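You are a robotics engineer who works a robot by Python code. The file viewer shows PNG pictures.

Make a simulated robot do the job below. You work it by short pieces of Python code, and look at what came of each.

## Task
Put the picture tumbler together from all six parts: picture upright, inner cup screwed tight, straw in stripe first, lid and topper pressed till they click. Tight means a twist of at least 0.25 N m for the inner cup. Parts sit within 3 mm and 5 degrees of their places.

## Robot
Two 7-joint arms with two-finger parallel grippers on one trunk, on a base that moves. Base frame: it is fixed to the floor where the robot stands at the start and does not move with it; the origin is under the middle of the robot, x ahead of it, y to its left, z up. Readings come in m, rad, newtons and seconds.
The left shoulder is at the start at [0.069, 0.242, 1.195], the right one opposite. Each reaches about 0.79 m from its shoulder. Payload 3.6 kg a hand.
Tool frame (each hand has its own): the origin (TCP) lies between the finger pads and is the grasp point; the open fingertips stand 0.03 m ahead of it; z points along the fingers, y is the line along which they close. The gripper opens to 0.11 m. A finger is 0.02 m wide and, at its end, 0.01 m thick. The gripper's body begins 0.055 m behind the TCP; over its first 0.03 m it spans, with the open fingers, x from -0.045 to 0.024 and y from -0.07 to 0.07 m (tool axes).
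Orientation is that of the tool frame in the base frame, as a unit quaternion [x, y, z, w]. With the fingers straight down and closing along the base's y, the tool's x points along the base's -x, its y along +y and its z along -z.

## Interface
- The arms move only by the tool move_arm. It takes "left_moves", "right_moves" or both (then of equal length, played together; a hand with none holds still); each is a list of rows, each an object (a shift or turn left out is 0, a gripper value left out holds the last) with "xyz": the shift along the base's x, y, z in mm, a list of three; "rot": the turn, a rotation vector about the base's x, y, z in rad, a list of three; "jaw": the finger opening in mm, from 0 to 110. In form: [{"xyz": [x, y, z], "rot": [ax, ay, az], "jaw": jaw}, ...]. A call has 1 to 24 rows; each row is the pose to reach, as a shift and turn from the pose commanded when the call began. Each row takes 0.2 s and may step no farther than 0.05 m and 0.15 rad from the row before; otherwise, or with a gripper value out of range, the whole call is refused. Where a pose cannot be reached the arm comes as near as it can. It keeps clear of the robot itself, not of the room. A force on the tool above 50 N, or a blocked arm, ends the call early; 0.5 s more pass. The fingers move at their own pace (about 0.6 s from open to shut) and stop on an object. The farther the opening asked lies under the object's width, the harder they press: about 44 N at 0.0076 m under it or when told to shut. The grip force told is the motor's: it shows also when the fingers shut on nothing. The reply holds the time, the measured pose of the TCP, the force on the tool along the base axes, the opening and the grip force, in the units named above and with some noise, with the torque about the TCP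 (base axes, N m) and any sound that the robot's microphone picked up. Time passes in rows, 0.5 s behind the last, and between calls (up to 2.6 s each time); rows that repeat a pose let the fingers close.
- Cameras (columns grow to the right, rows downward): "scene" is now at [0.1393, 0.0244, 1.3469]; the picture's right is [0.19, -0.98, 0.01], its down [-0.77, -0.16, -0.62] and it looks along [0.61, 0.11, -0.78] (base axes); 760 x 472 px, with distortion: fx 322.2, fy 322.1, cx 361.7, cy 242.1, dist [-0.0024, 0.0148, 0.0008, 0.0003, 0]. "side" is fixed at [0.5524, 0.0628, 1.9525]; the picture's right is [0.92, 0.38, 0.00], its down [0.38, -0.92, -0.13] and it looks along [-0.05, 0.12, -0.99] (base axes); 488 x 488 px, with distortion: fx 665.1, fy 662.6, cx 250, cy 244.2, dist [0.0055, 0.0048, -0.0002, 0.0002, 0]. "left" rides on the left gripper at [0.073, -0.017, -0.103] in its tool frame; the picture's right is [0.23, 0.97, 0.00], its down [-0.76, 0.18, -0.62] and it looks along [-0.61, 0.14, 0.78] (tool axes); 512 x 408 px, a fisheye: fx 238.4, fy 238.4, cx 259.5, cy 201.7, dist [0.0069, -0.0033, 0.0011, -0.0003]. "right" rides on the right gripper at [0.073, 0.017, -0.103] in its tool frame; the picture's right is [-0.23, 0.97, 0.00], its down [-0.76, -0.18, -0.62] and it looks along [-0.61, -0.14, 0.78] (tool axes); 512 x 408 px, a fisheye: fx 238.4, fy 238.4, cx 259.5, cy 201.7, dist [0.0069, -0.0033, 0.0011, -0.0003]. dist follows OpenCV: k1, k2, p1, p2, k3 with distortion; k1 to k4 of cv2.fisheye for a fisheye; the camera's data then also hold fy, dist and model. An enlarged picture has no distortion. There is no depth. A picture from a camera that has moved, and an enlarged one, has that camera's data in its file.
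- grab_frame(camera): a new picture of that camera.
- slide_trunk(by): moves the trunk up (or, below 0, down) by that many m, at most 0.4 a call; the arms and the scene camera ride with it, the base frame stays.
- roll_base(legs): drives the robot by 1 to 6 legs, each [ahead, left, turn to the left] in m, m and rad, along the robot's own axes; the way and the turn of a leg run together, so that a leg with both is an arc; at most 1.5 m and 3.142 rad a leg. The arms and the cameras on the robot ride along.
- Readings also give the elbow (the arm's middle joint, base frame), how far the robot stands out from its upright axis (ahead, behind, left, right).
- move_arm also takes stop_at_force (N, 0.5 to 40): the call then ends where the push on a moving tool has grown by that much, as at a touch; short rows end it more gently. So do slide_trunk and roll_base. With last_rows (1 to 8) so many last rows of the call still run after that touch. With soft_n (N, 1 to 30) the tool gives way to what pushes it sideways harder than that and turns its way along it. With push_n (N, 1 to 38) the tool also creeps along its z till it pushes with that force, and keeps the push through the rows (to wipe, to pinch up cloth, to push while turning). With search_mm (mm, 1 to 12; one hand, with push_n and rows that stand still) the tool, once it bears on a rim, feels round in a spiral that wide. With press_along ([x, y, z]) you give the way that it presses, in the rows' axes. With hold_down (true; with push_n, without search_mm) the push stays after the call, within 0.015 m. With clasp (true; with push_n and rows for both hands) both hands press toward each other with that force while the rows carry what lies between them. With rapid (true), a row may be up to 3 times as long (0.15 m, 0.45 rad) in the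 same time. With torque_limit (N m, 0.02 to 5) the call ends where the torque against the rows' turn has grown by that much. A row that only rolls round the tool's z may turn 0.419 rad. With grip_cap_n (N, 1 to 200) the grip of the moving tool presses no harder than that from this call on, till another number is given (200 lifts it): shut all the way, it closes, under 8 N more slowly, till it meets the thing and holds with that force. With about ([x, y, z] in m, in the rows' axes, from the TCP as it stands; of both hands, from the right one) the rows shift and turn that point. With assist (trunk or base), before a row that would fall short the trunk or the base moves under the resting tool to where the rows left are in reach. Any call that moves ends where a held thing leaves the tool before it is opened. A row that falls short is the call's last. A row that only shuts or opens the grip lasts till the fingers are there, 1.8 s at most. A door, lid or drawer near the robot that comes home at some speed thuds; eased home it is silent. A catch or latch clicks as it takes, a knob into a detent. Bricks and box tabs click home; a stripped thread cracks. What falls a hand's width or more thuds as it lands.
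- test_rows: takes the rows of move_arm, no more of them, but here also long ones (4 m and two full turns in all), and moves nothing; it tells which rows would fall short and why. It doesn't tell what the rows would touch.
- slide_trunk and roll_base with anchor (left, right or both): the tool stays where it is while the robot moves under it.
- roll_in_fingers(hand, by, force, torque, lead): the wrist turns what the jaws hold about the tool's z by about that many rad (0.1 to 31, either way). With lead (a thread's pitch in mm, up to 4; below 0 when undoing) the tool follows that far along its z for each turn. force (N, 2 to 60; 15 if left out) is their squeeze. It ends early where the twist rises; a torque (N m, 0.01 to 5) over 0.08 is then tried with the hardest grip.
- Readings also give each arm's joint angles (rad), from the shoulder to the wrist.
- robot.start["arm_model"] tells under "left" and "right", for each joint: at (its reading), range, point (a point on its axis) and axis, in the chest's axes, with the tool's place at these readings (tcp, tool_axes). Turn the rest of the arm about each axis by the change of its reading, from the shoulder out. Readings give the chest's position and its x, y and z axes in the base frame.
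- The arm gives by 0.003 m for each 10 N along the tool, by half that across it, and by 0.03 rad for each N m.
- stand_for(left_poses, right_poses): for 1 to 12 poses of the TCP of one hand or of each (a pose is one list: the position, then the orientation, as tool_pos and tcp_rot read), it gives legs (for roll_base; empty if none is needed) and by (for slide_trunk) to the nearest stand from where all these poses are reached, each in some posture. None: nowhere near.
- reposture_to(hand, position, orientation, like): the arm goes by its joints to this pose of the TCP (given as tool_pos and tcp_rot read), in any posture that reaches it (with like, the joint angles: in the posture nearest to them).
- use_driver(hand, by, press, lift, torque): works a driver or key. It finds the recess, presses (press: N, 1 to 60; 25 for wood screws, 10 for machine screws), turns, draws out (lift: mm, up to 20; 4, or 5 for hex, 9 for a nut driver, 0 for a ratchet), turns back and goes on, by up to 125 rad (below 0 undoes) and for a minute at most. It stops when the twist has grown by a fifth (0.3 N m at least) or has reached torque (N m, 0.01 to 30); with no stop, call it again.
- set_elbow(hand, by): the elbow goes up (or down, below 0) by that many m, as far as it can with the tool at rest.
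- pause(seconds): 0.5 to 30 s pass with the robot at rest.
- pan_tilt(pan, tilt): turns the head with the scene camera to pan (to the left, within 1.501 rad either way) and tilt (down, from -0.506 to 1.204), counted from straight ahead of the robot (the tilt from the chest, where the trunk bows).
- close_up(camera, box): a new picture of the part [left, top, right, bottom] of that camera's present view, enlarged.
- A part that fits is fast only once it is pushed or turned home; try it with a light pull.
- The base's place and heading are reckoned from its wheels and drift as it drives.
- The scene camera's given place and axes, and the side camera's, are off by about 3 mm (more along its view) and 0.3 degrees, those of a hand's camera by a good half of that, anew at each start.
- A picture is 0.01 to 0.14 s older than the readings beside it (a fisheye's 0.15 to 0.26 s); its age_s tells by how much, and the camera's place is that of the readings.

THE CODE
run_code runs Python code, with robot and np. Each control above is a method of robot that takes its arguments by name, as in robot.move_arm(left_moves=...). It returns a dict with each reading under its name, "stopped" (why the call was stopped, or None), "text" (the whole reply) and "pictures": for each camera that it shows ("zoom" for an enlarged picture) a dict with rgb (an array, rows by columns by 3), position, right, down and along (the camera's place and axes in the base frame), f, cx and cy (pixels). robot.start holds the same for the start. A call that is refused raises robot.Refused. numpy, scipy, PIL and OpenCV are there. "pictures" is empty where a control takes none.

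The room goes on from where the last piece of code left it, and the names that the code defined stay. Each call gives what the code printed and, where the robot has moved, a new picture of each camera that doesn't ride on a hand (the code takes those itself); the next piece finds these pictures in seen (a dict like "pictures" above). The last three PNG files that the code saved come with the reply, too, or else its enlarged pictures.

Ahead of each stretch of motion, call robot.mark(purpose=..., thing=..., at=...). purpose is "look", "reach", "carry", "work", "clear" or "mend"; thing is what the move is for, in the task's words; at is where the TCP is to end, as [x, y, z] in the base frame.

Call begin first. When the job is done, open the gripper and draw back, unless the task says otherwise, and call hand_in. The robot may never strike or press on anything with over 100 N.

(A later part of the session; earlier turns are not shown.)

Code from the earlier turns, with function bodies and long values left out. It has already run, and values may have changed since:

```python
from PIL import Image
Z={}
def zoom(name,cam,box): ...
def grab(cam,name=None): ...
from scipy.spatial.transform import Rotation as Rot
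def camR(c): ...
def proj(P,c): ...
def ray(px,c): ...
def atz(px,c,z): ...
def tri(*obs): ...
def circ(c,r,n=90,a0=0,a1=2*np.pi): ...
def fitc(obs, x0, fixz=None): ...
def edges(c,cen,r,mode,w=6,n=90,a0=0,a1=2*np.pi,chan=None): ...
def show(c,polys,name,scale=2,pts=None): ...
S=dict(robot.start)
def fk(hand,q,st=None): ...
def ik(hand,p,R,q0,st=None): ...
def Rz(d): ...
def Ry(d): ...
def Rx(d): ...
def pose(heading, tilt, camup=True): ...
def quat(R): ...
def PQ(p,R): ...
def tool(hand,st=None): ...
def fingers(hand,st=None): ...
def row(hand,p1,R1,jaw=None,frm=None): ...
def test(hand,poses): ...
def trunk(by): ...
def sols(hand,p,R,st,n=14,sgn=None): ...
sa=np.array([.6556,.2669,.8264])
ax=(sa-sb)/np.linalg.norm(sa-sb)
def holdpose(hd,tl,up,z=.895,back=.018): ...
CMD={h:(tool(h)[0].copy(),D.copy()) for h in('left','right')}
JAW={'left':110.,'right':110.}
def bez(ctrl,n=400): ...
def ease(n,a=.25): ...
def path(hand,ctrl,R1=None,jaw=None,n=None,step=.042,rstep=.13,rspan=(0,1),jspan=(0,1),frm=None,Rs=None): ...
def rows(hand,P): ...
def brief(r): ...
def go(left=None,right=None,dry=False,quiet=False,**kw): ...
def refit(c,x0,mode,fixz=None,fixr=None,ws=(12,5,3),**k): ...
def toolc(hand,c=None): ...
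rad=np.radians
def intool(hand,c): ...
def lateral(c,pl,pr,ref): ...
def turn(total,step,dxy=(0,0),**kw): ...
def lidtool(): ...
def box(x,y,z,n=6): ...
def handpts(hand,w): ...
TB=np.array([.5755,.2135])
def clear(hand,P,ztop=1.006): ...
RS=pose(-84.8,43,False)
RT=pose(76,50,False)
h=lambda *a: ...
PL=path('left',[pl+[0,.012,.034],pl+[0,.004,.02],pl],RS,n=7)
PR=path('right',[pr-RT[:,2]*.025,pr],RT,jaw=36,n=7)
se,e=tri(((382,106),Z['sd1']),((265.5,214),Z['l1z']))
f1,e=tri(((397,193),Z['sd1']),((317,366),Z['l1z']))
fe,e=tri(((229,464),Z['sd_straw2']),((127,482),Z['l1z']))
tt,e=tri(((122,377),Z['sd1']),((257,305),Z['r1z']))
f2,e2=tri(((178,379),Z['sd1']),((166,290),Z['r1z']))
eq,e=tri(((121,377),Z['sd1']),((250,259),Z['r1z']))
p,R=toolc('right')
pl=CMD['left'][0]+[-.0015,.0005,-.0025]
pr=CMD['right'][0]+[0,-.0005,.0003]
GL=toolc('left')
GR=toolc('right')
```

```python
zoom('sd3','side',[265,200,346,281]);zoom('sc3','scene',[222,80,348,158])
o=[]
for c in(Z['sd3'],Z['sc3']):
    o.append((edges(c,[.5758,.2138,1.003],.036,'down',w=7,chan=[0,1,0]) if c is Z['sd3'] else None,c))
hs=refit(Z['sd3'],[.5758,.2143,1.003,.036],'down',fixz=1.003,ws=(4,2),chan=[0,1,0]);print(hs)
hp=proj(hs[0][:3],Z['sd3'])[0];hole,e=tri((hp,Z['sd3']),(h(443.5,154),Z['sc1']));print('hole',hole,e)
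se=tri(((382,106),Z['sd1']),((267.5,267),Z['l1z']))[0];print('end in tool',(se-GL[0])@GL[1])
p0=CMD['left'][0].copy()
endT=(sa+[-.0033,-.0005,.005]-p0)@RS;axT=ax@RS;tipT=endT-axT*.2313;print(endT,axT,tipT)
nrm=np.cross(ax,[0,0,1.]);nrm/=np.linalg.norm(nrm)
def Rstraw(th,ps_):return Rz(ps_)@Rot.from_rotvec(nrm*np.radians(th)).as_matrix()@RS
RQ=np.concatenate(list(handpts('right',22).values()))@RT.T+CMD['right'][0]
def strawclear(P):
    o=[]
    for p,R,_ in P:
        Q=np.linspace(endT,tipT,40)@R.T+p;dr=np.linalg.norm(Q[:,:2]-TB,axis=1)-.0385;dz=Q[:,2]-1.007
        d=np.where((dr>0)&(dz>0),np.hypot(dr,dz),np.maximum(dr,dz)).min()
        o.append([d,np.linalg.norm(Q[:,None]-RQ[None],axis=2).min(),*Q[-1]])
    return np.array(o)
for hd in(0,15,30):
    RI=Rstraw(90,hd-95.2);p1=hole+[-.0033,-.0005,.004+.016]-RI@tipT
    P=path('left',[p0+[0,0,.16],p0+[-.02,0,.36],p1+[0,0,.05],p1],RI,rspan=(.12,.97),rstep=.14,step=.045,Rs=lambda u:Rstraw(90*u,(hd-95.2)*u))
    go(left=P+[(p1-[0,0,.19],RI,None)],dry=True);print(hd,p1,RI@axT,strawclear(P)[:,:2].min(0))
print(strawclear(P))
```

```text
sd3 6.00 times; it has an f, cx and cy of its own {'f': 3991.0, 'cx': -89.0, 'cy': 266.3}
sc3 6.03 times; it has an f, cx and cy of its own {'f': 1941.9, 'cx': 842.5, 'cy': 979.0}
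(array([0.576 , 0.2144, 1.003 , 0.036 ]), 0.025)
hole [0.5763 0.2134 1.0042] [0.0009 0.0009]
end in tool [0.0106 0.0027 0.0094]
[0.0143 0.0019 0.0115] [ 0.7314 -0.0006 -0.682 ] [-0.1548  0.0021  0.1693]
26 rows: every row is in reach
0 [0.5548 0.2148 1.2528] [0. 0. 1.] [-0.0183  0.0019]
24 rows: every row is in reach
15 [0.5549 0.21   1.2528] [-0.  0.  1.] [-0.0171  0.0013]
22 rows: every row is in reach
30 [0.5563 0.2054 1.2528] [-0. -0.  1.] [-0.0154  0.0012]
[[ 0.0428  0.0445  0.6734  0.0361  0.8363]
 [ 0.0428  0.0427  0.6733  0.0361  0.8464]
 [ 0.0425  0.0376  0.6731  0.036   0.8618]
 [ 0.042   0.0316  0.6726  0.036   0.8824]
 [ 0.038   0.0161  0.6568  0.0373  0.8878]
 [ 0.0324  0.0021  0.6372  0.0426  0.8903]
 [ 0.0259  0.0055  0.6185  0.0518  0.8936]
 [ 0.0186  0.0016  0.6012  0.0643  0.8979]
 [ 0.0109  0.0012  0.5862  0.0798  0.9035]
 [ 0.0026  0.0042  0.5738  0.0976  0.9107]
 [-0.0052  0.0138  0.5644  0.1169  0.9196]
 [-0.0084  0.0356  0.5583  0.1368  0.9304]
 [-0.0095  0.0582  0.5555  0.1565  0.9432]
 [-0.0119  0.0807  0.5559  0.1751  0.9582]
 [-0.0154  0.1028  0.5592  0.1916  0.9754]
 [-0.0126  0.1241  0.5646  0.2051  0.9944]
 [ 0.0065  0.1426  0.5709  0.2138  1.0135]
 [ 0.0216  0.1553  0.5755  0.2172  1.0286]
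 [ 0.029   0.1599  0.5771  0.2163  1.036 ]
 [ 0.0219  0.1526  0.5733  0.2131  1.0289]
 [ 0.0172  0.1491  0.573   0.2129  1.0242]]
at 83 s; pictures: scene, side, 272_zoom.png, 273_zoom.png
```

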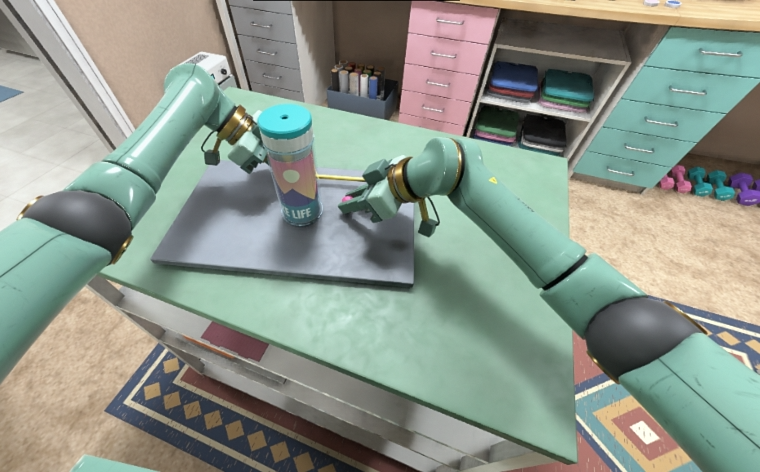

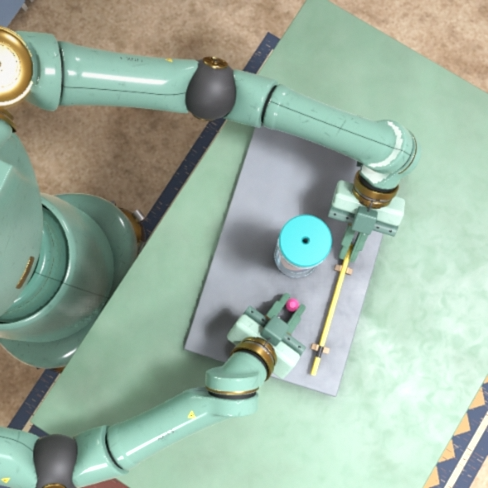

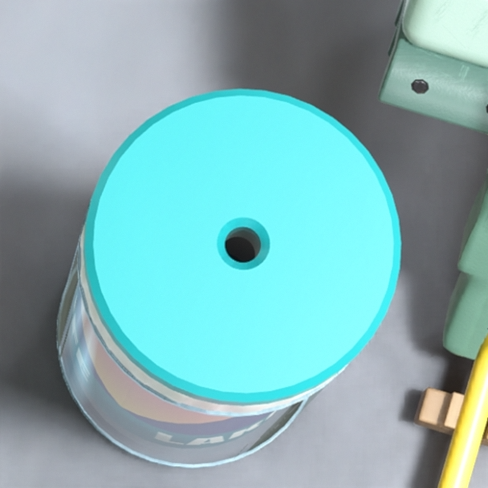

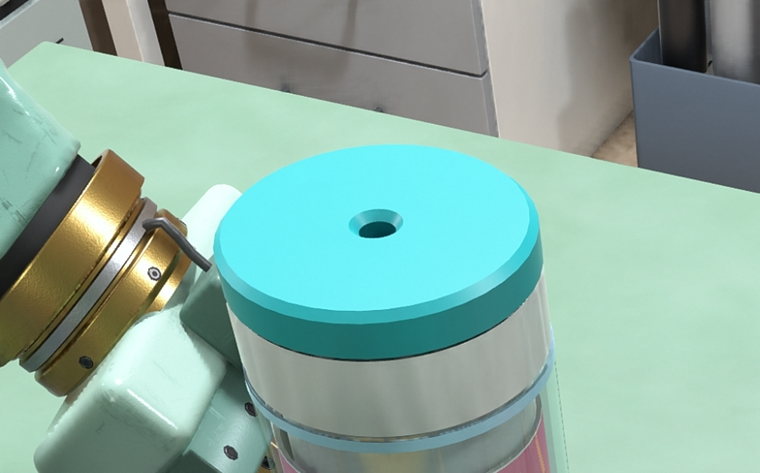

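```python
def prof(u,a,b,r=.2):
    t=np.linspace(0,1,1001);v=np.minimum(1,np.minimum(t,1-t)/r+.05);s=np.cumsum(v);s=(s-s[0])/(s[-1]-s[0]);return np.interp((u-a)/(b-a),t,s)
hd=6;RI=Rstraw(90,hd-95.2);tip0=p0+RS@tipT;tip1=hole+[-.0033,-.0005,.004+.018]
P=[]
for u in np.arange(1,25)/24:
    R=Rstraw(90*prof(u,.1,.98),(hd-95.2)*prof(u,.24,1.0,.15))
    f=prof(u,.22,1,.3);p=p0+f*(tip1-RI@tipT-p0)
    ztip=tip0[2]+(1.045-tip0[2])*prof(u,0,.42,.4)+(tip1[2]-1.045)*prof(u,.7,1,.4)
    p[2]=ztip-(R@tipT)[2];P.append((p,R,None))
sc_=strawclear(P);pp=np.array([p0]+[a[0] for a in P]);RR=[RS]+[a[1] for a in P]
print(np.c_[sc_,pp[1:],np.linalg.norm(np.diff(pp,axis=0),axis=1),[Rot.from_matrix(b@a.T).magnitude() for a,b in zip(RR,RR[1:])]].round(3))
JAW['left']=0;clear('left',P[:12:2])
go(left=P,dry=True);go(left=P+[(P[-1][0]-[0,0,.2],RI,None)],dry=True)
```

```text
[[0.043 0.045 0.673 0.036 0.837 0.651 0.264 0.855 0.006 0.   ]
 [0.043 0.041 0.673 0.036 0.851 0.651 0.264 0.869 0.014 0.   ]
 [0.043 0.035 0.673 0.036 0.874 0.651 0.264 0.893 0.024 0.007]
 [0.043 0.028 0.673 0.037 0.904 0.651 0.264 0.93  0.037 0.028]
 [0.043 0.039 0.673 0.038 0.937 0.651 0.264 0.975 0.044 0.05 ]
 [0.042 0.053 0.672 0.041 0.97  0.65  0.263 1.024 0.049 0.071]
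 [0.052 0.064 0.662 0.045 1.001 0.648 0.262 1.074 0.05  0.095]
 [0.073 0.069 0.645 0.051 1.024 0.645 0.261 1.116 0.042 0.113]
 [0.086 0.077 0.621 0.059 1.038 0.641 0.258 1.15  0.034 0.132]
 [0.09  0.085 0.598 0.069 1.045 0.635 0.255 1.174 0.025 0.134]
 [0.086 0.089 0.577 0.082 1.045 0.628 0.252 1.191 0.018 0.134]
 [0.081 0.097 0.559 0.097 1.045 0.621 0.248 1.206 0.017 0.134]
 [0.074 0.104 0.545 0.114 1.045 0.614 0.244 1.22  0.016 0.134]
 [0.066 0.115 0.534 0.131 1.045 0.607 0.241 1.233 0.015 0.134]
 [0.057 0.127 0.528 0.148 1.045 0.6   0.237 1.244 0.014 0.134]
 [0.049 0.138 0.526 0.165 1.045 0.593 0.233 1.254 0.012 0.134]
 [0.043 0.148 0.528 0.18  1.045 0.586 0.229 1.261 0.011 0.134]
 [0.038 0.155 0.533 0.194 1.044 0.579 0.226 1.266 0.009 0.134]
 [0.034 0.158 0.541 0.204 1.041 0.572 0.222 1.268 0.008 0.134]
 [0.03  0.159 0.552 0.211 1.037 0.566 0.219 1.266 0.007 0.132]
 [0.026 0.157 0.562 0.215 1.033 0.561 0.216 1.263 0.006 0.121]
 [0.022 0.154 0.569 0.215 1.029 0.558 0.215 1.259 0.006 0.104]
 [0.02  0.152 0.573 0.214 1.027 0.556 0.213 1.256 0.004 0.064]
 [0.019 0.15  0.573 0.213 1.026 0.555 0.213 1.255 0.001 0.023]]
[0.651 0.264 0.855] | fing tumb 28 mat 11 | body tumb 28 mat 64 | cam tumb 118 mat 39
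[0.651 0.264 0.893] | fing tumb 28 mat 49 | body tumb 28 mat 102 | cam tumb 117 mat 78
[0.651 0.264 0.975] | fing tumb 28 mat 129 | body tumb 36 mat 188 | cam tumb 115 mat 170
[0.648 0.262 1.074] | fing tumb 50 mat 228 | body tumb 118 mat 295 | cam tumb 162 mat 291
[0.641 0.258 1.15 ] | fing tumb 116 mat 303 | body tumb 196 mat 379 | cam tumb 235 mat 390
[0.628 0.252 1.191] | fing tumb 155 mat 344 | body tumb 240 mat 426 | cam tumb 281 mat 452
24 rows: left hand would fall short: row 11, 12, 13, 14, 15, 16, 17, 18, 19, 20, 21, 22, 23, 24 (row 11: joint 4, 5, 6 at its end (1 is at the shoulder); short by 0.011 m and 0.07 rad; another posture of the arm reaches the last pose; with assist the robot looks for a place from which the rows are in reach)
25 rows: left hand would fall short: row 11, 12, 13, 14, 15, 16, 17, 18, 19, 20, 21, 22, 23, 24 (row 11: joint 4, 5, 6 at its end (1 is at the shoulder); short by 0.011 m and 0.07 rad; another posture of the arm reaches the last pose; with assist the robot looks for a place from which the rows are in reach)
at 83 s; pictures: scene, side
```

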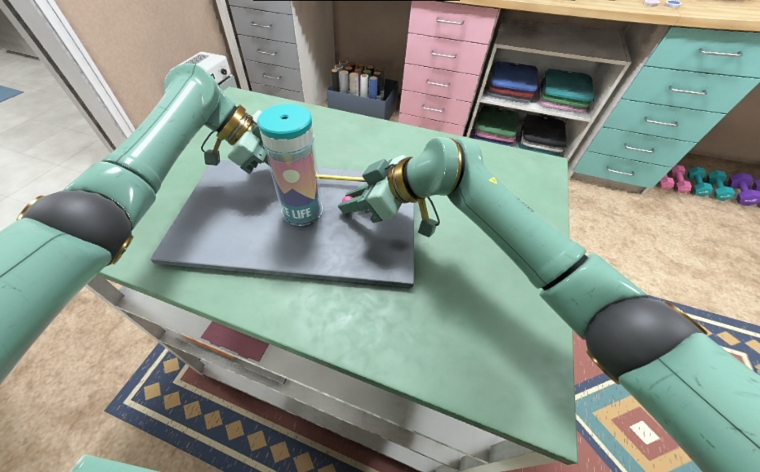

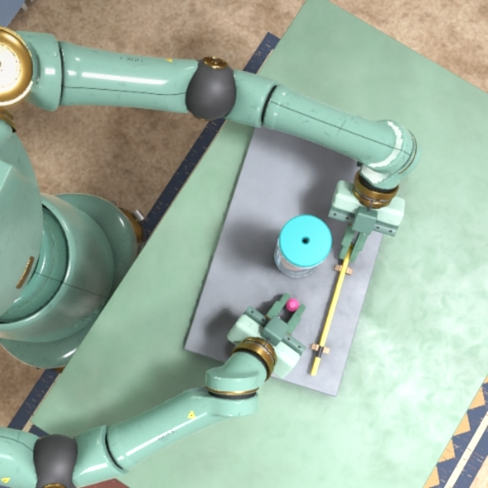

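```python
def Rsw(f,extra=6):return pose(-84.8+(hd+84.8)*f,43+4*f+extra*np.sin(np.pi*f),False)@Rz(180*f)
print(Rot.from_matrix(Rsw(1)@RI.T).magnitude())
P=[]
for u in np.arange(1,25)/24:
    R=Rsw(prof(u,.14,1,.16))
    f=prof(u,.2,1,.3);p=p0+f*(tip1-RI@tipT-p0)
    ztip=tip0[2]+(1.042-tip0[2])*prof(u,0,.52,.35)+(tip1[2]-1.042)*prof(u,.7,1,.4)
    p[2]=ztip-(R@tipT)[2];P.append((p,R,None))
sc_=strawclear(P);pp=np.array([p0]+[a[0] for a in P]);RR=[RS]+[a[1] for a in P]
print(np.c_[sc_,pp[1:],np.linalg.norm(np.diff(pp,axis=0),axis=1),[Rot.from_matrix(b@a.T).magnitude() for a,b in zip(RR,RR[1:])]].round(3))
clear('left',P[:12])
go(left=P,dry=True);go(left=P+[(P[-1][0]-[0,0,.2],RI,None)],dry=True)
```

```text
0.0008590391858396858
[[0.043 0.045 0.673 0.036 0.835 0.651 0.264 0.854 0.004 0.   ]
 [0.043 0.043 0.673 0.036 0.845 0.651 0.264 0.863 0.01  0.   ]
 [0.043 0.038 0.673 0.036 0.861 0.651 0.264 0.879 0.015 0.   ]
 [0.043 0.032 0.673 0.036 0.882 0.651 0.264 0.899 0.021 0.012]
 [0.043 0.026 0.67  0.036 0.906 0.651 0.264 0.922 0.023 0.052]
 [0.042 0.028 0.664 0.034 0.931 0.649 0.263 0.945 0.023 0.092]
 [0.04  0.031 0.655 0.033 0.956 0.647 0.262 0.97  0.025 0.128]
 [0.037 0.038 0.646 0.031 0.98  0.643 0.26  0.999 0.029 0.134]
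 [0.034 0.042 0.638 0.029 1.004 0.639 0.257 1.031 0.032 0.136]
 [0.045 0.05  0.629 0.028 1.022 0.633 0.254 1.061 0.031 0.137]
 [0.063 0.055 0.622 0.028 1.034 0.626 0.251 1.088 0.028 0.138]
 [0.079 0.059 0.617 0.029 1.041 0.619 0.247 1.112 0.026 0.139]
 [0.09  0.062 0.613 0.033 1.042 0.612 0.243 1.133 0.022 0.14 ]
 [0.098 0.066 0.611 0.039 1.042 0.605 0.24  1.154 0.022 0.14 ]
 [0.104 0.073 0.61  0.049 1.042 0.598 0.236 1.175 0.022 0.14 ]
 [0.104 0.08  0.609 0.063 1.042 0.592 0.232 1.195 0.022 0.14 ]
 [0.098 0.091 0.607 0.079 1.042 0.585 0.229 1.215 0.021 0.14 ]
 [0.085 0.098 0.604 0.099 1.041 0.578 0.225 1.231 0.018 0.139]
 [0.065 0.106 0.6   0.122 1.039 0.571 0.222 1.243 0.014 0.139]
 [0.042 0.117 0.594 0.146 1.035 0.566 0.219 1.251 0.01  0.138]
 [0.025 0.129 0.587 0.173 1.032 0.561 0.216 1.256 0.007 0.137]
 [0.022 0.14  0.58  0.194 1.029 0.558 0.214 1.256 0.004 0.109]
 [0.02  0.147 0.575 0.207 1.027 0.556 0.213 1.255 0.003 0.068]
 [0.019 0.15  0.573 0.213 1.026 0.555 0.213 1.255 0.001 0.027]]
[0.651 0.264 0.854] | fing tumb 28 mat 9 | body tumb 28 mat 62 | cam tumb 118 mat 37
[0.651 0.264 0.863] | fing tumb 28 mat 19 | body tumb 28 mat 72 | cam tumb 118 mat 47
[0.651 0.264 0.879] | fing tumb 28 mat 35 | body tumb 28 mat 87 | cam tumb 118 mat 62
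[0.651 0.264 0.899] | fing tumb 28 mat 55 | body tumb 28 mat 107 | cam tumb 118 mat 82
[0.651 0.264 0.922] | fing tumb 28 mat 77 | body tumb 29 mat 126 | cam tumb 119 mat 102
[0.649 0.263 0.945] | fing tumb 27 mat 99 | body tumb 29 mat 144 | cam tumb 119 mat 121
[0.647 0.262 0.97 ] | fing tumb 25 mat 124 | body tumb 30 mat 162 | cam tumb 119 mat 143
[0.643 0.26  0.999] | fing tumb 21 mat 152 | body tumb 38 mat 184 | cam tumb 118 mat 171
[0.639 0.257 1.031] | fing tumb 22 mat 183 | body tumb 54 mat 210 | cam tumb 121 mat 205
[0.633 0.254 1.061] | fing tumb 35 mat 213 | body tumb 72 mat 236 | cam tumb 131 mat 239
[0.626 0.251 1.088] | fing tumb 57 mat 240 | body tumb 90 mat 260 | cam tumb 145 mat 273
[0.619 0.247 1.112] | fing tumb 78 mat 265 | body tumb 108 mat 284 | cam tumb 163 mat 307
24 rows: every row is in reach
25 rows: every row is in reach
at 83 s; pictures: scene, side
```

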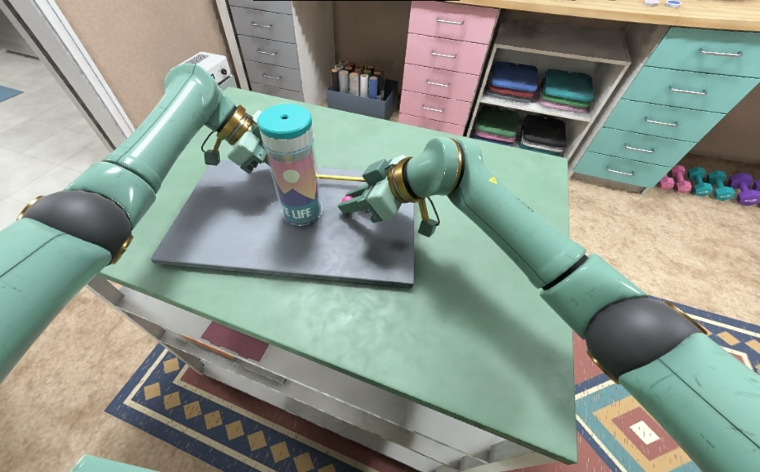

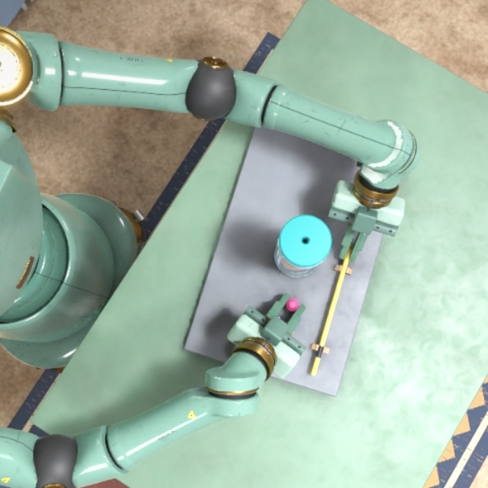

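```python
P2=[(p+np.array([.006,.02,.008])*np.sin(np.pi*np.clip((u-.1)/.85,0,1))**1.5,R,j) for (p,R,j),u in zip(P,np.arange(1,25)/24)]
print(strawclear(P2)[:,:2].min(0))
if go(left=P2,dry=True):
    robot.mark(purpose='carry',thing='straw',at=[.555,.213,1.06])
    r=go(left=P2);print(CMD['left'][0],toolc('left')[0])
    zoom('sc4','scene',[170,0,390,137]);zoom('sc3','scene',[222,60,348,138]);zoom('sd3','side',[268,190,349,271])
```

```text
[0.0192 0.0276]
24 rows: every row is in reach
t 88.9 stopped: None
   left_tool_pos: [0.5545, 0.2107, 1.2538]
   left_tcp_rot: [0.916, 0.048, 0.399, -0.023]
   left_ft_force: [0.2, 0.1, -0.5]
   left_moment: [-0.01, 0.02, -0.01]
   left_grip_width: 0.0066
   left_grip_force: 29.9
   left_joint angles: [2.114, 0.607, -1.026, 1.745, 2.131, -2.501, -1.14]
   right_tool_pos: [0.5941, 0.1144, 0.8477]
   right_tcp_rot: [-0.558, 0.715, 0.259, 0.331]
   right_ft_force: [0.2, 0.1, 0.7]
   right_moment: [0.03, -0.02, -0.03]
   right_grip_width: 0.0209
   right_grip_force: 12.7
   right_joint angles: [1.169, 0.075, -0.976, 1.222, -2.25, 1.157, 2.281]
   left joints allow a turn about the tool's z of: [2.094, -4.538]
   chest position: [0.0752, 0.0088, 1.1096]
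[0.5547 0.2129 1.2548] [0.5561 0.212  1.2559]
sc4 3.46 times; it has an f, cx and cy of its own {'f': 1114.0, 'cx': 662.0, 'cy': 834.6}
sc3 6.03 times; it has an f, cx and cy of its own {'f': 1943.2, 'cx': 842.5, 'cy': 1100.2}
sd3 6.00 times; it has an f, cx and cy of its own {'f': 3991.0, 'cx': -106.9, 'cy': 326.4}
at 89 s; pictures: scene, side, 287_zoom.png, 288_zoom.png, 289_zoom.png
```

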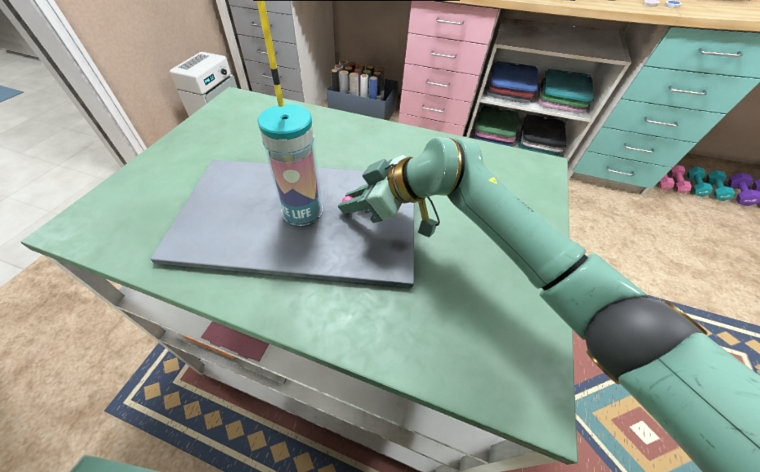

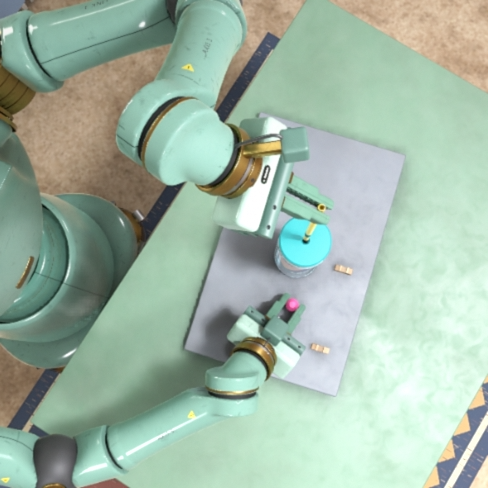

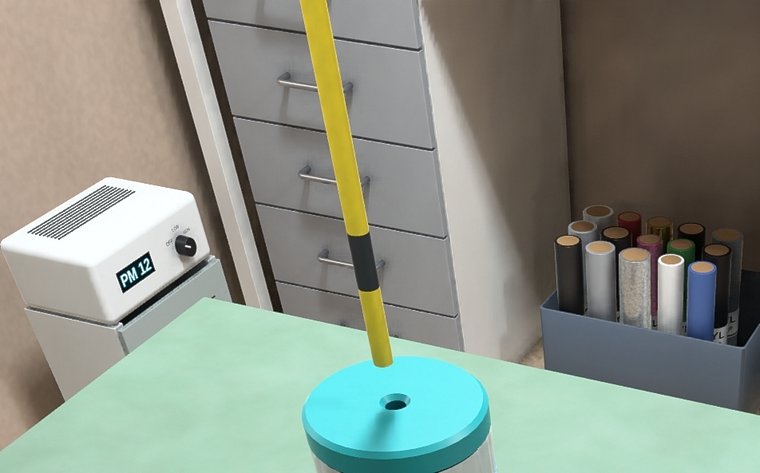

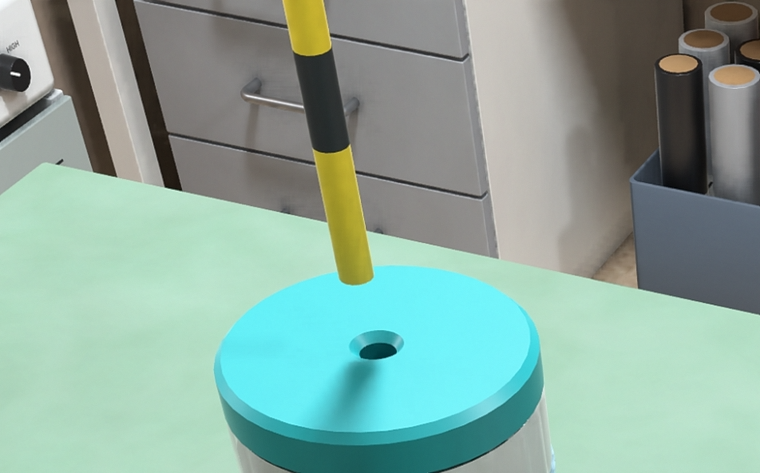

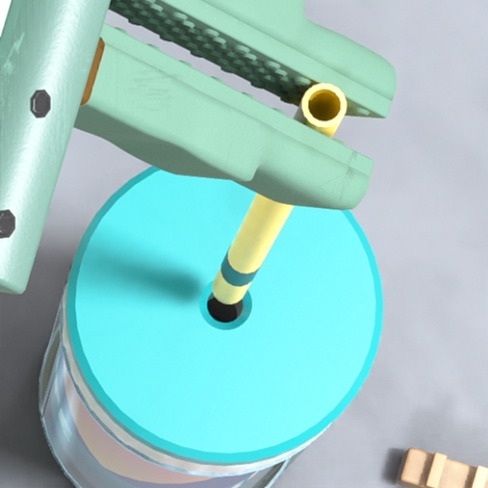

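```python
def crop(c,b,s,name):
    Image.fromarray(c['rgb']).crop(b).resize(((b[2]-b[0])*s,(b[3]-b[1])*s),Image.BICUBIC).save(name+'.png')
crop(Z['sd3'],(186,250,276,340),10,'a');crop(Z['sc3'],(320,255,430,365),8,'b')
hs=refit(Z['sd3'],[.576,.2144,1.0042,.036],'down',fixz=1.0042,ws=(4,2),chan=[0,1,0],a0=rad(170),a1=rad(400));print(hs)
hp=proj(hs[0][:3],Z['sd3'])[0];print(hp)
hole,e=tri((hp,Z['sd3']),((376.5,344.5),Z['sc3']));print('hole',hole,e)
tip,e=tri(((228.5,288),Z['sd3']),((356.5,276.5),Z['sc3']));print('tip',tip,e,tip-hole)
tp=atz([(324.3,106)],Z['sd3'],tip[2]+.2313)[0];tb=atz([(228.5,288)],Z['sd3'],tip[2])[0];print('top-bottom',tp-tb)
print(lateral(Z['sc4'],(301,2),(327,2),hole),lateral(Z['sc4'],(372.5,358),(392.5,358),hole),lateral(Z['sc4'],(379,402),(410,402),hole))
```

```text
(array([0.576 , 0.2142, 1.0042, 0.036 ]), 0.024)
[225.1379 303.2472]
hole [0.5763 0.2134 1.004 ] [0.0008 0.0008]
tip [0.5752 0.2145 1.0213] [0.0007 0.0007] [-0.0011  0.001   0.0173]
top-bottom [-0.002  -0.0009  0.2313]
('offset', np.float64(0.21), 'along', array([-0.432 ,  0.9019]), 'r', np.float64(3.97)) ('offset', np.float64(0.69), 'along', array([-0.433 ,  0.9014]), 'r', np.float64(3.85)) ('offset', np.float64(-0.65), 'along', array([-0.4302,  0.9027]), 'r', np.float64(6.18))
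at 89 s; pictures: a.png, b.png
```

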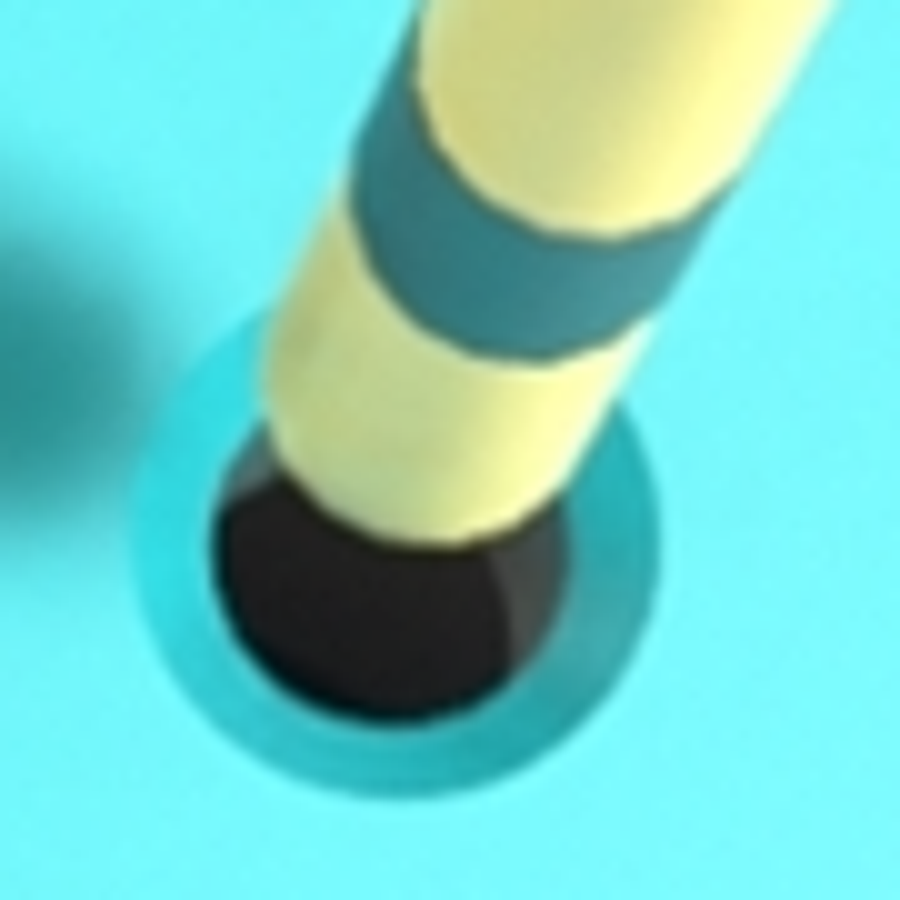

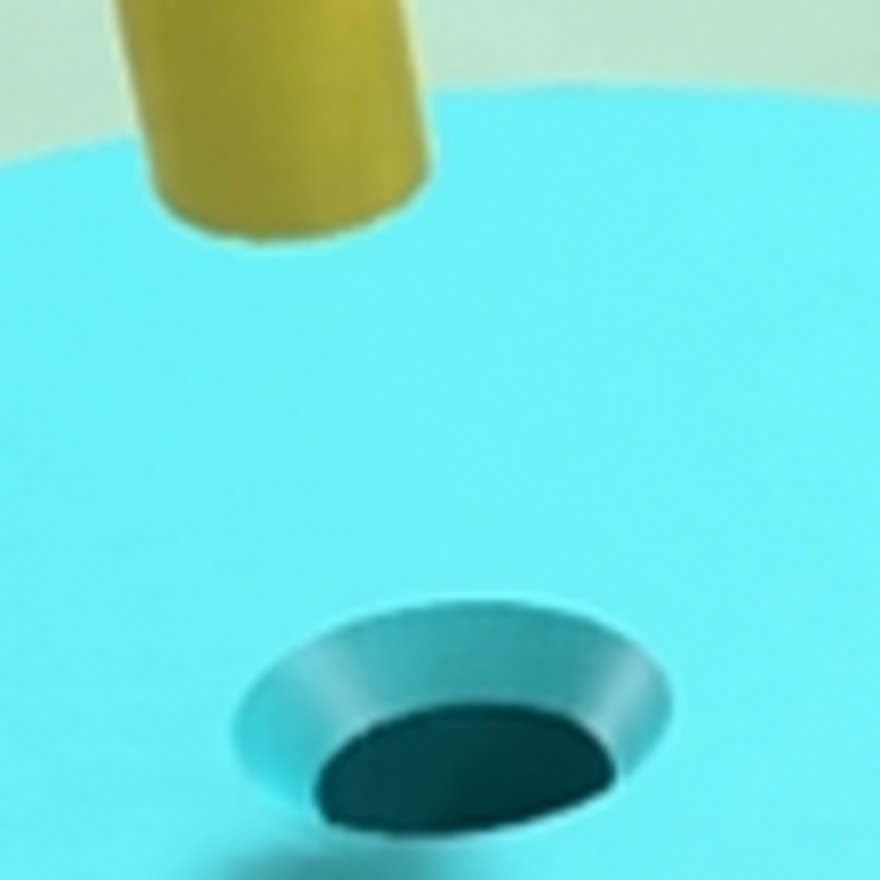

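```python
p0=CMD['left'][0].copy();zs0=toolc('left')[0][2]
P=[(p0+[.0011,-.0010,-d/1000],RI,None) for d in [4,8,12,15,18,21,25,30,35,40,45]]
r=go(left=P,stop_at_force=2.5);print(CMD['left'][0],toolc('left')[0])
zoom('sc3','scene',[222,80,348,158]);zoom('sd3','side',[268,195,349,276])
hs=refit(Z['sd3'],[.576,.2144,1.0042,.036],'down',fixz=1.0042,ws=(8,4,2),chan=[0,1,0],a0=rad(180),a1=rad(390));print(hs)
```

```text
t 91.4 stopped: None
   left_tool_pos: [0.5579, 0.209, 1.2067]
   left_tcp_rot: [0.916, 0.049, 0.398, -0.023]
   left_ft_force: [-0.4, 0.4, 0.4]
   left_moment: [0.08, 0.04, 0.03]
   left_grip_width: 0.0066
   left_grip_force: 30.5
   left_joint angles: [2.005, 0.649, -1.028, 1.866, 2.042, -2.445, -1.122]
   right_tool_pos: [0.5941, 0.1144, 0.8477]
   right_tcp_rot: [-0.558, 0.715, 0.259, 0.331]
   right_ft_force: [-0.3, 0.6, 1.2]
   right_moment: [0.01, 0.06, 0.0]
   right_grip_width: 0.0209
   right_grip_force: 12.2
   right_joint angles: [1.169, 0.075, -0.976, 1.222, -2.25, 1.157, 2.281]
   left joints allow a turn about the tool's z of: [2.094, -4.363]
   chest position: [0.0753, 0.0088, 1.1095]
[0.5558 0.2119 1.2098] [0.5577 0.2108 1.211 ]
sc3 6.03 times; it has an f, cx and cy of its own {'f': 1941.9, 'cx': 842.5, 'cy': 979.0}
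sd3 6.01 times; it has an f, cx and cy of its own {'f': 3995.1, 'cx': -107.3, 'cy': 296.4}
(array([0.5771, 0.2145, 1.0042, 0.037 ]), 0.125)
at 91 s; pictures: scene, side, 294_zoom.png, 295_zoom.png
```

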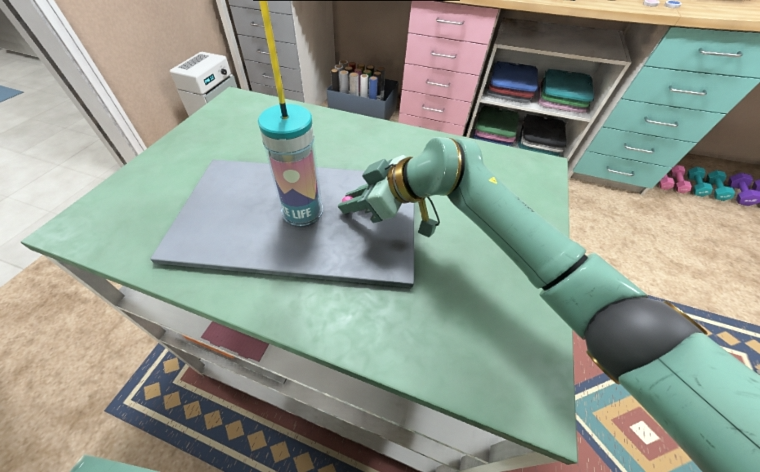

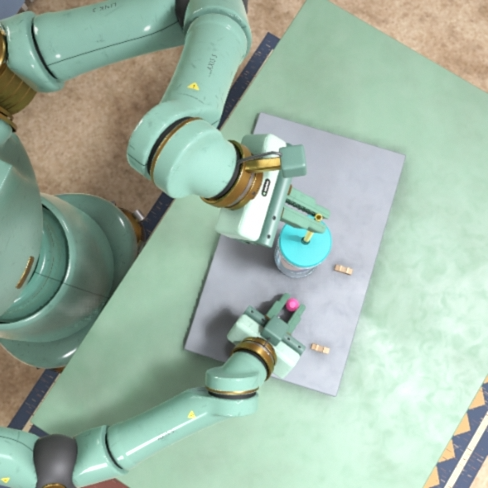

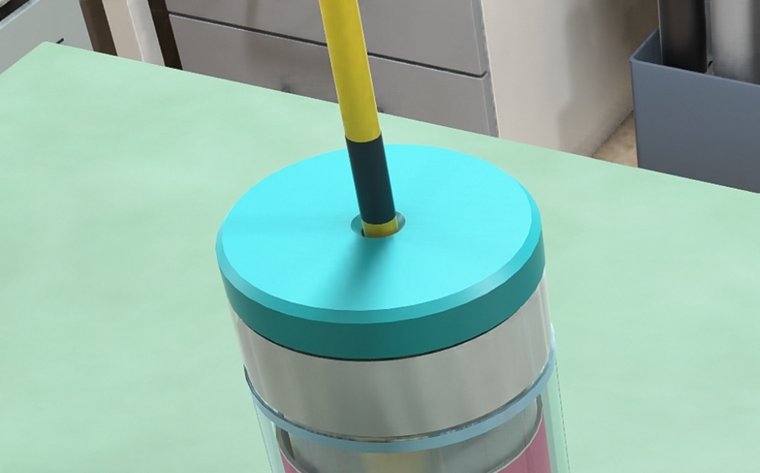

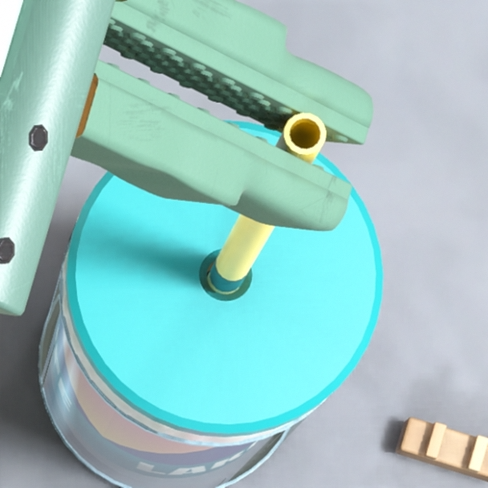

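```python
tp=atz([(304.5,133)],Z['sd3'],1.2526-.045)[0];d=np.array([.576,.2142])-tp[:2]+[-.0005,0];print(tp,d)
p0=CMD['left'][0].copy()
P=[(p0+[*(d*min(1,s/120)),-s/1000],RI,None) for s in [20,40,60,80,100,120,135,140,143,146,148,150,152,154,156,158]]
r=go(left=P,stop_at_force=3);print(CMD['left'][0],toolc('left')[0],'tip z',1.0213-(zs0-toolc('left')[0][2]))
zoom('sc3','scene',[212,55,358,146]);zoom('sd3','side',[268,195,349,276])
```

```text
[0.5749 0.2123 1.2076] [0.0006 0.0019]
t 99.0 stopped: stopped in row 15 (left hand): the force on the tool changed by as much as was asked; the commanded pose now lies on the row's line, as far along as the tool got
   left_tool_pos: [0.5578, 0.2124, 1.0562]
   left_tcp_rot: [0.915, 0.048, 0.399, -0.023]
   left_ft_force: [-1.3, 0.0, -0.8]
   left_moment: [-0.02, -0.01, 0.01]
   left_grip_width: 0.0066
   left_grip_force: 30.3
   left_joint angles: [1.576, 0.752, -1.016, 2.142, 1.614, -2.243, -1.161]
   right_tool_pos: [0.594, 0.1144, 0.8477]
   right_tcp_rot: [-0.558, 0.715, 0.259, 0.331]
   right_ft_force: [-0.3, 0.1, 0.9]
   right_moment: [0.02, 0.02, 0.0]
   right_grip_width: 0.0209
   right_grip_force: 12.9
   right_joint angles: [1.169, 0.075, -0.976, 1.22, -2.25, 1.157, 2.281]
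   left joints allow a turn about the tool's z of: [1.745, -4.189]
   chest position: [0.075, 0.0088, 1.11]
   stopped in row 15 (left hand): the force on the tool changed by as much as was asked; the commanded pose now lies on the row's line, as far along as the tool got
[0.5578 0.2124 1.0562] [0.5587 0.2137 1.0589] tip z 0.8242866038591636
sc3 5.19 times; it has an f, cx and cy of its own {'f': 1671.4, 'cx': 777.9, 'cy': 971.4}
sd3 6.01 times; it has an f, cx and cy of its own {'f': 3995.1, 'cx': -107.3, 'cy': 296.4}
at 99 s; pictures: scene, side, 300_zoom.png, 301_zoom.png
```

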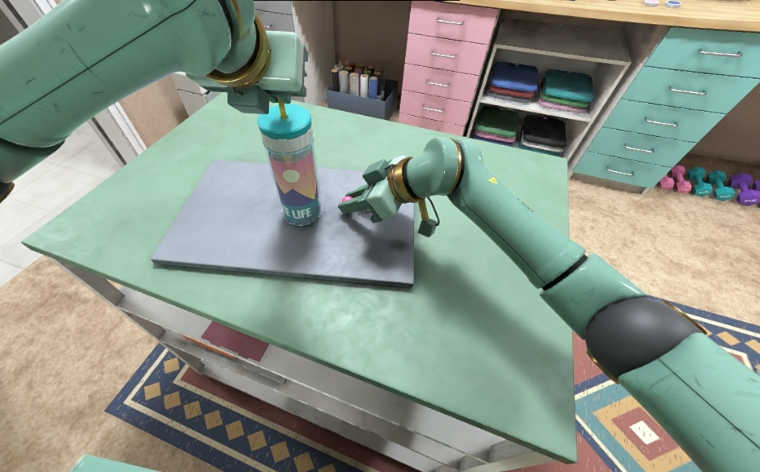

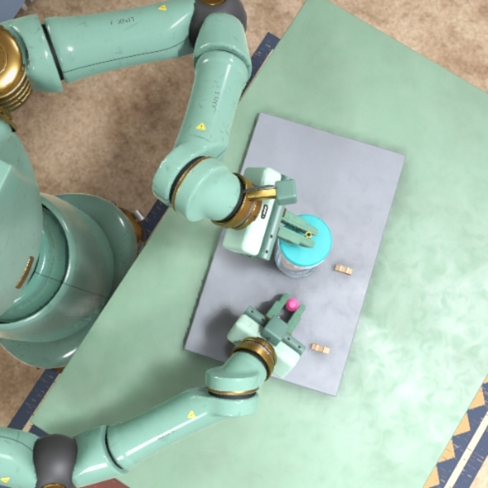

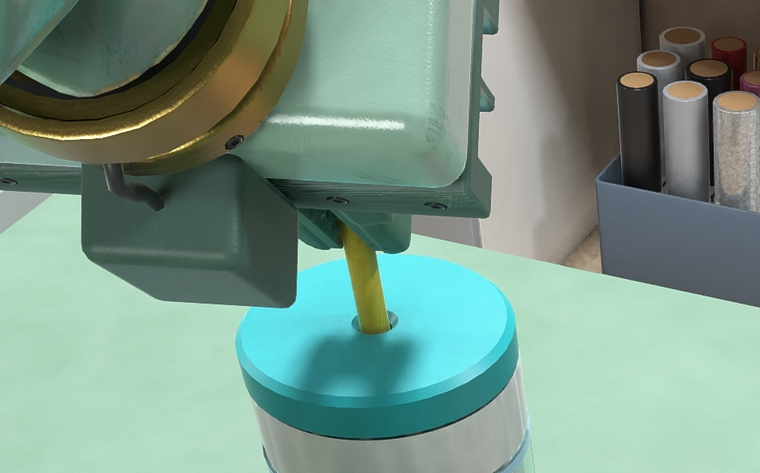

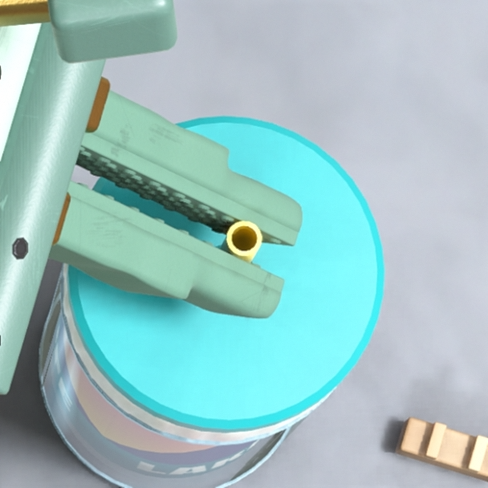

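```python
p0,R0=CMD['left'];RP=pose(6,0,True);pp_=np.array([.5735,.2130,1.0285])
JAW['left']=50
P=[(p0,R0,50)]+path('left',[pp_+[-.002,0,.035],pp_],RP,jaw=96,jspan=(0,.25),rspan=(0,.85),rstep=.145)
clear('left',P)
for p,R,j in P:
    Q=handpts('left',96)['body']@R.T+p;print(round(np.linalg.norm(Q-[.5735,.213,1.06],axis=1).min()*1000),end=' ')
if go(left=P,dry=True):
    robot.mark(purpose='reach',thing='lid',at=pp_.tolist())
    r=go(left=P);t=lidtool();print(toolc('left')[1][:,2]);zoom('sc3','scene',[212,55,358,146])
```

```text
[0.558 0.212 1.056] | fing tumb 22 mat 213 | body tumb 74 mat 243 | cam tumb 157 mat 347
[0.559 0.212 1.057] | fing tumb 22 mat 213 | body tumb 76 mat 247 | cam tumb 158 mat 349
[0.563 0.213 1.057] | fing tumb 22 mat 212 | body tumb 79 mat 254 | cam tumb 161 mat 351
[0.568 0.213 1.054] | fing tumb 20 mat 208 | body tumb 81 mat 261 | cam tumb 158 mat 349
[0.57  0.213 1.05 ] | fing tumb 15 mat 203 | body tumb 82 mat 266 | cam tumb 152 mat 342
[0.571 0.213 1.045] | fing tumb 12 mat 197 | body tumb 83 mat 269 | cam tumb 143 mat 334
[0.572 0.213 1.039] | fing tumb 10 mat 193 | body tumb 83 mat 272 | cam tumb 133 mat 323
[0.573 0.213 1.034] | fing tumb 9 mat 189 | body tumb 83 mat 274 | cam tumb 122 mat 311
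[0.573 0.213 1.03 ] | fing tumb 9 mat 185 | body tumb 79 mat 270 | cam tumb 118 mat 307
[0.574 0.213 1.028] | fing tumb 9 mat 183 | body tumb 77 mat 268 | cam tumb 116 mat 305
64 63 60 54 47 41 35 30 26 25 10 rows: every row is in reach
t 101.7 stopped: None
   left_tool_pos: [0.5718, 0.2112, 1.0294]
   left_tcp_rot: [0.999, 0.051, 0.0, 0.001]
   left_ft_force: [0.1, 0.0, -0.2]
   left_moment: [0.01, -0.02, 0.01]
   left_grip_width: 0.0955
   left_grip_force: 0.0
   left_joint angles: [1.847, 0.574, -1.274, 1.421, 2.503, -2.445, -1.248]
   right_tool_pos: [0.5941, 0.1143, 0.8477]
   right_tcp_rot: [-0.558, 0.715, 0.259, 0.331]
   right_ft_force: [0.5, 0.2, -0.1]
   right_moment: [-0.01, -0.01, -0.05]
   right_grip_width: 0.0209
   right_grip_force: 12.8
   right_joint angles: [1.168, 0.075, -0.976, 1.22, -2.25, 1.157, 2.281]
   left joints allow a turn about the tool's z of: [2.094, -5.061]
   chest position: [0.0752, 0.0082, 1.1102]
l1z 2.42 times; it has an f, cx and cy of its own {'f': 575.8, 'cx': 254.3, 'cy': 407.4}
[0.5746 0.2126 1.0294] [0.5729 0.2119 1.0058 0.038 ] in tool [-0.0018  0.0004  0.0236] 0.092
[ 0.0046 -0.0014 -1.    ]
sc3 5.19 times; it has an f, cx and cy of its own {'f': 1671.4, 'cx': 777.9, 'cy': 971.4}
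at 102 s; pictures: scene, side, 305_zoom.png, 308_zoom.png
```

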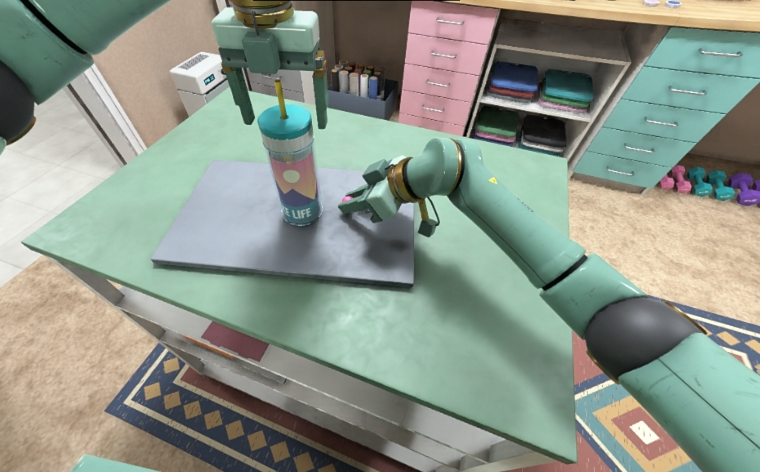

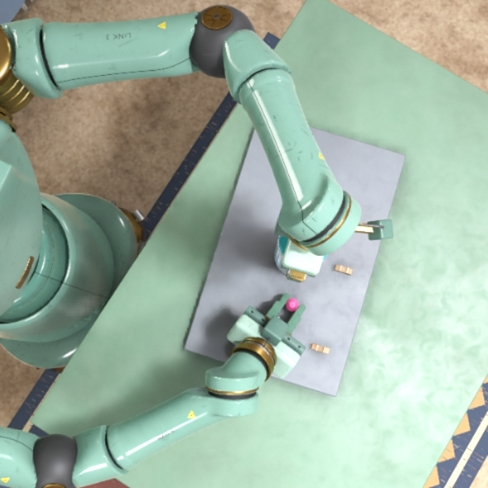

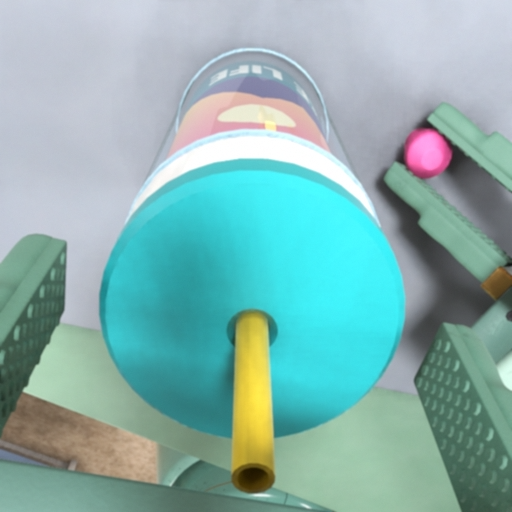

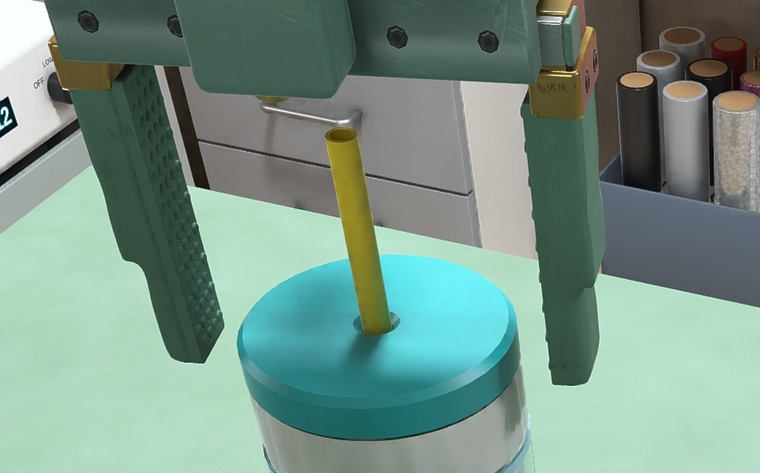

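```python
p1=CMD['left'][0]+RP@[0,-.0008,.0005]
r=go(left=[(p1,RP,0)]*4,grip_cap_n=40,quiet=True);print(r['left_grip_width'],r['left_grip_force'],r['left_ft_force'],r.get('left_mean force'));zg=toolc('left')[0];print(zg)
zoom('sc2','scene',[222,80,348,158])
if r['left_grip_force']>25:
    robot.mark(purpose='work',thing='lid',at=(p1-[0,0,.003]).tolist())
    r=go(left=[(p1-[0,0,d/1000],RP,None) for d in np.arange(1.5,13,1.5)],stop_at_force=24);print(toolc('left')[0])
    zoom('sc3','scene',[222,80,348,158])
```

```text
0.0749 44.0 [0.6, 0.5, 3.3] [0.62, -0.38, 2.1]
[0.5752 0.2137 1.0298]
sc2 6.03 times; it has an f, cx and cy of its own {'f': 1941.9, 'cx': 842.5, 'cy': 979.0}
t 104.6 stopped: None
   left_tool_pos: [0.5719, 0.2127, 1.0288]
   left_tcp_rot: [0.999, 0.051, 0.002, 0.001]
   left_ft_force: [0.6, 0.4, 25.3]
   left_moment: [0.11, 0.1, 0.0]
   left_grip_width: 0.0749
   left_grip_force: 44.5
   left_joint angles: [1.836, 0.578, -1.267, 1.421, 2.489, -2.44, -1.257]
   right_tool_pos: [0.5923, 0.1135, 0.8482]
   right_tcp_rot: [-0.559, 0.715, 0.258, 0.331]
   right_ft_force: [-0.3, 0.2, -0.2]
   right_moment: [0.0, 0.02, -0.01]
   right_grip_width: 0.0209
   right_grip_force: 12.3
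   right_joint angles: [1.168, 0.073, -0.976, 1.216, -2.248, 1.155, 2.279]
   left joints allow a turn about the tool's z of: [2.094, -5.061]
   chest position: [0.0731, 0.0076, 1.1086]
   heard: snap
[0.5744 0.215  1.0292]
sc3 6.03 times; it has an f, cx and cy of its own {'f': 1941.9, 'cx': 842.5, 'cy': 979.0}
at 105 s; pictures: scene, side, 312_zoom.png, 315_zoom.png
```

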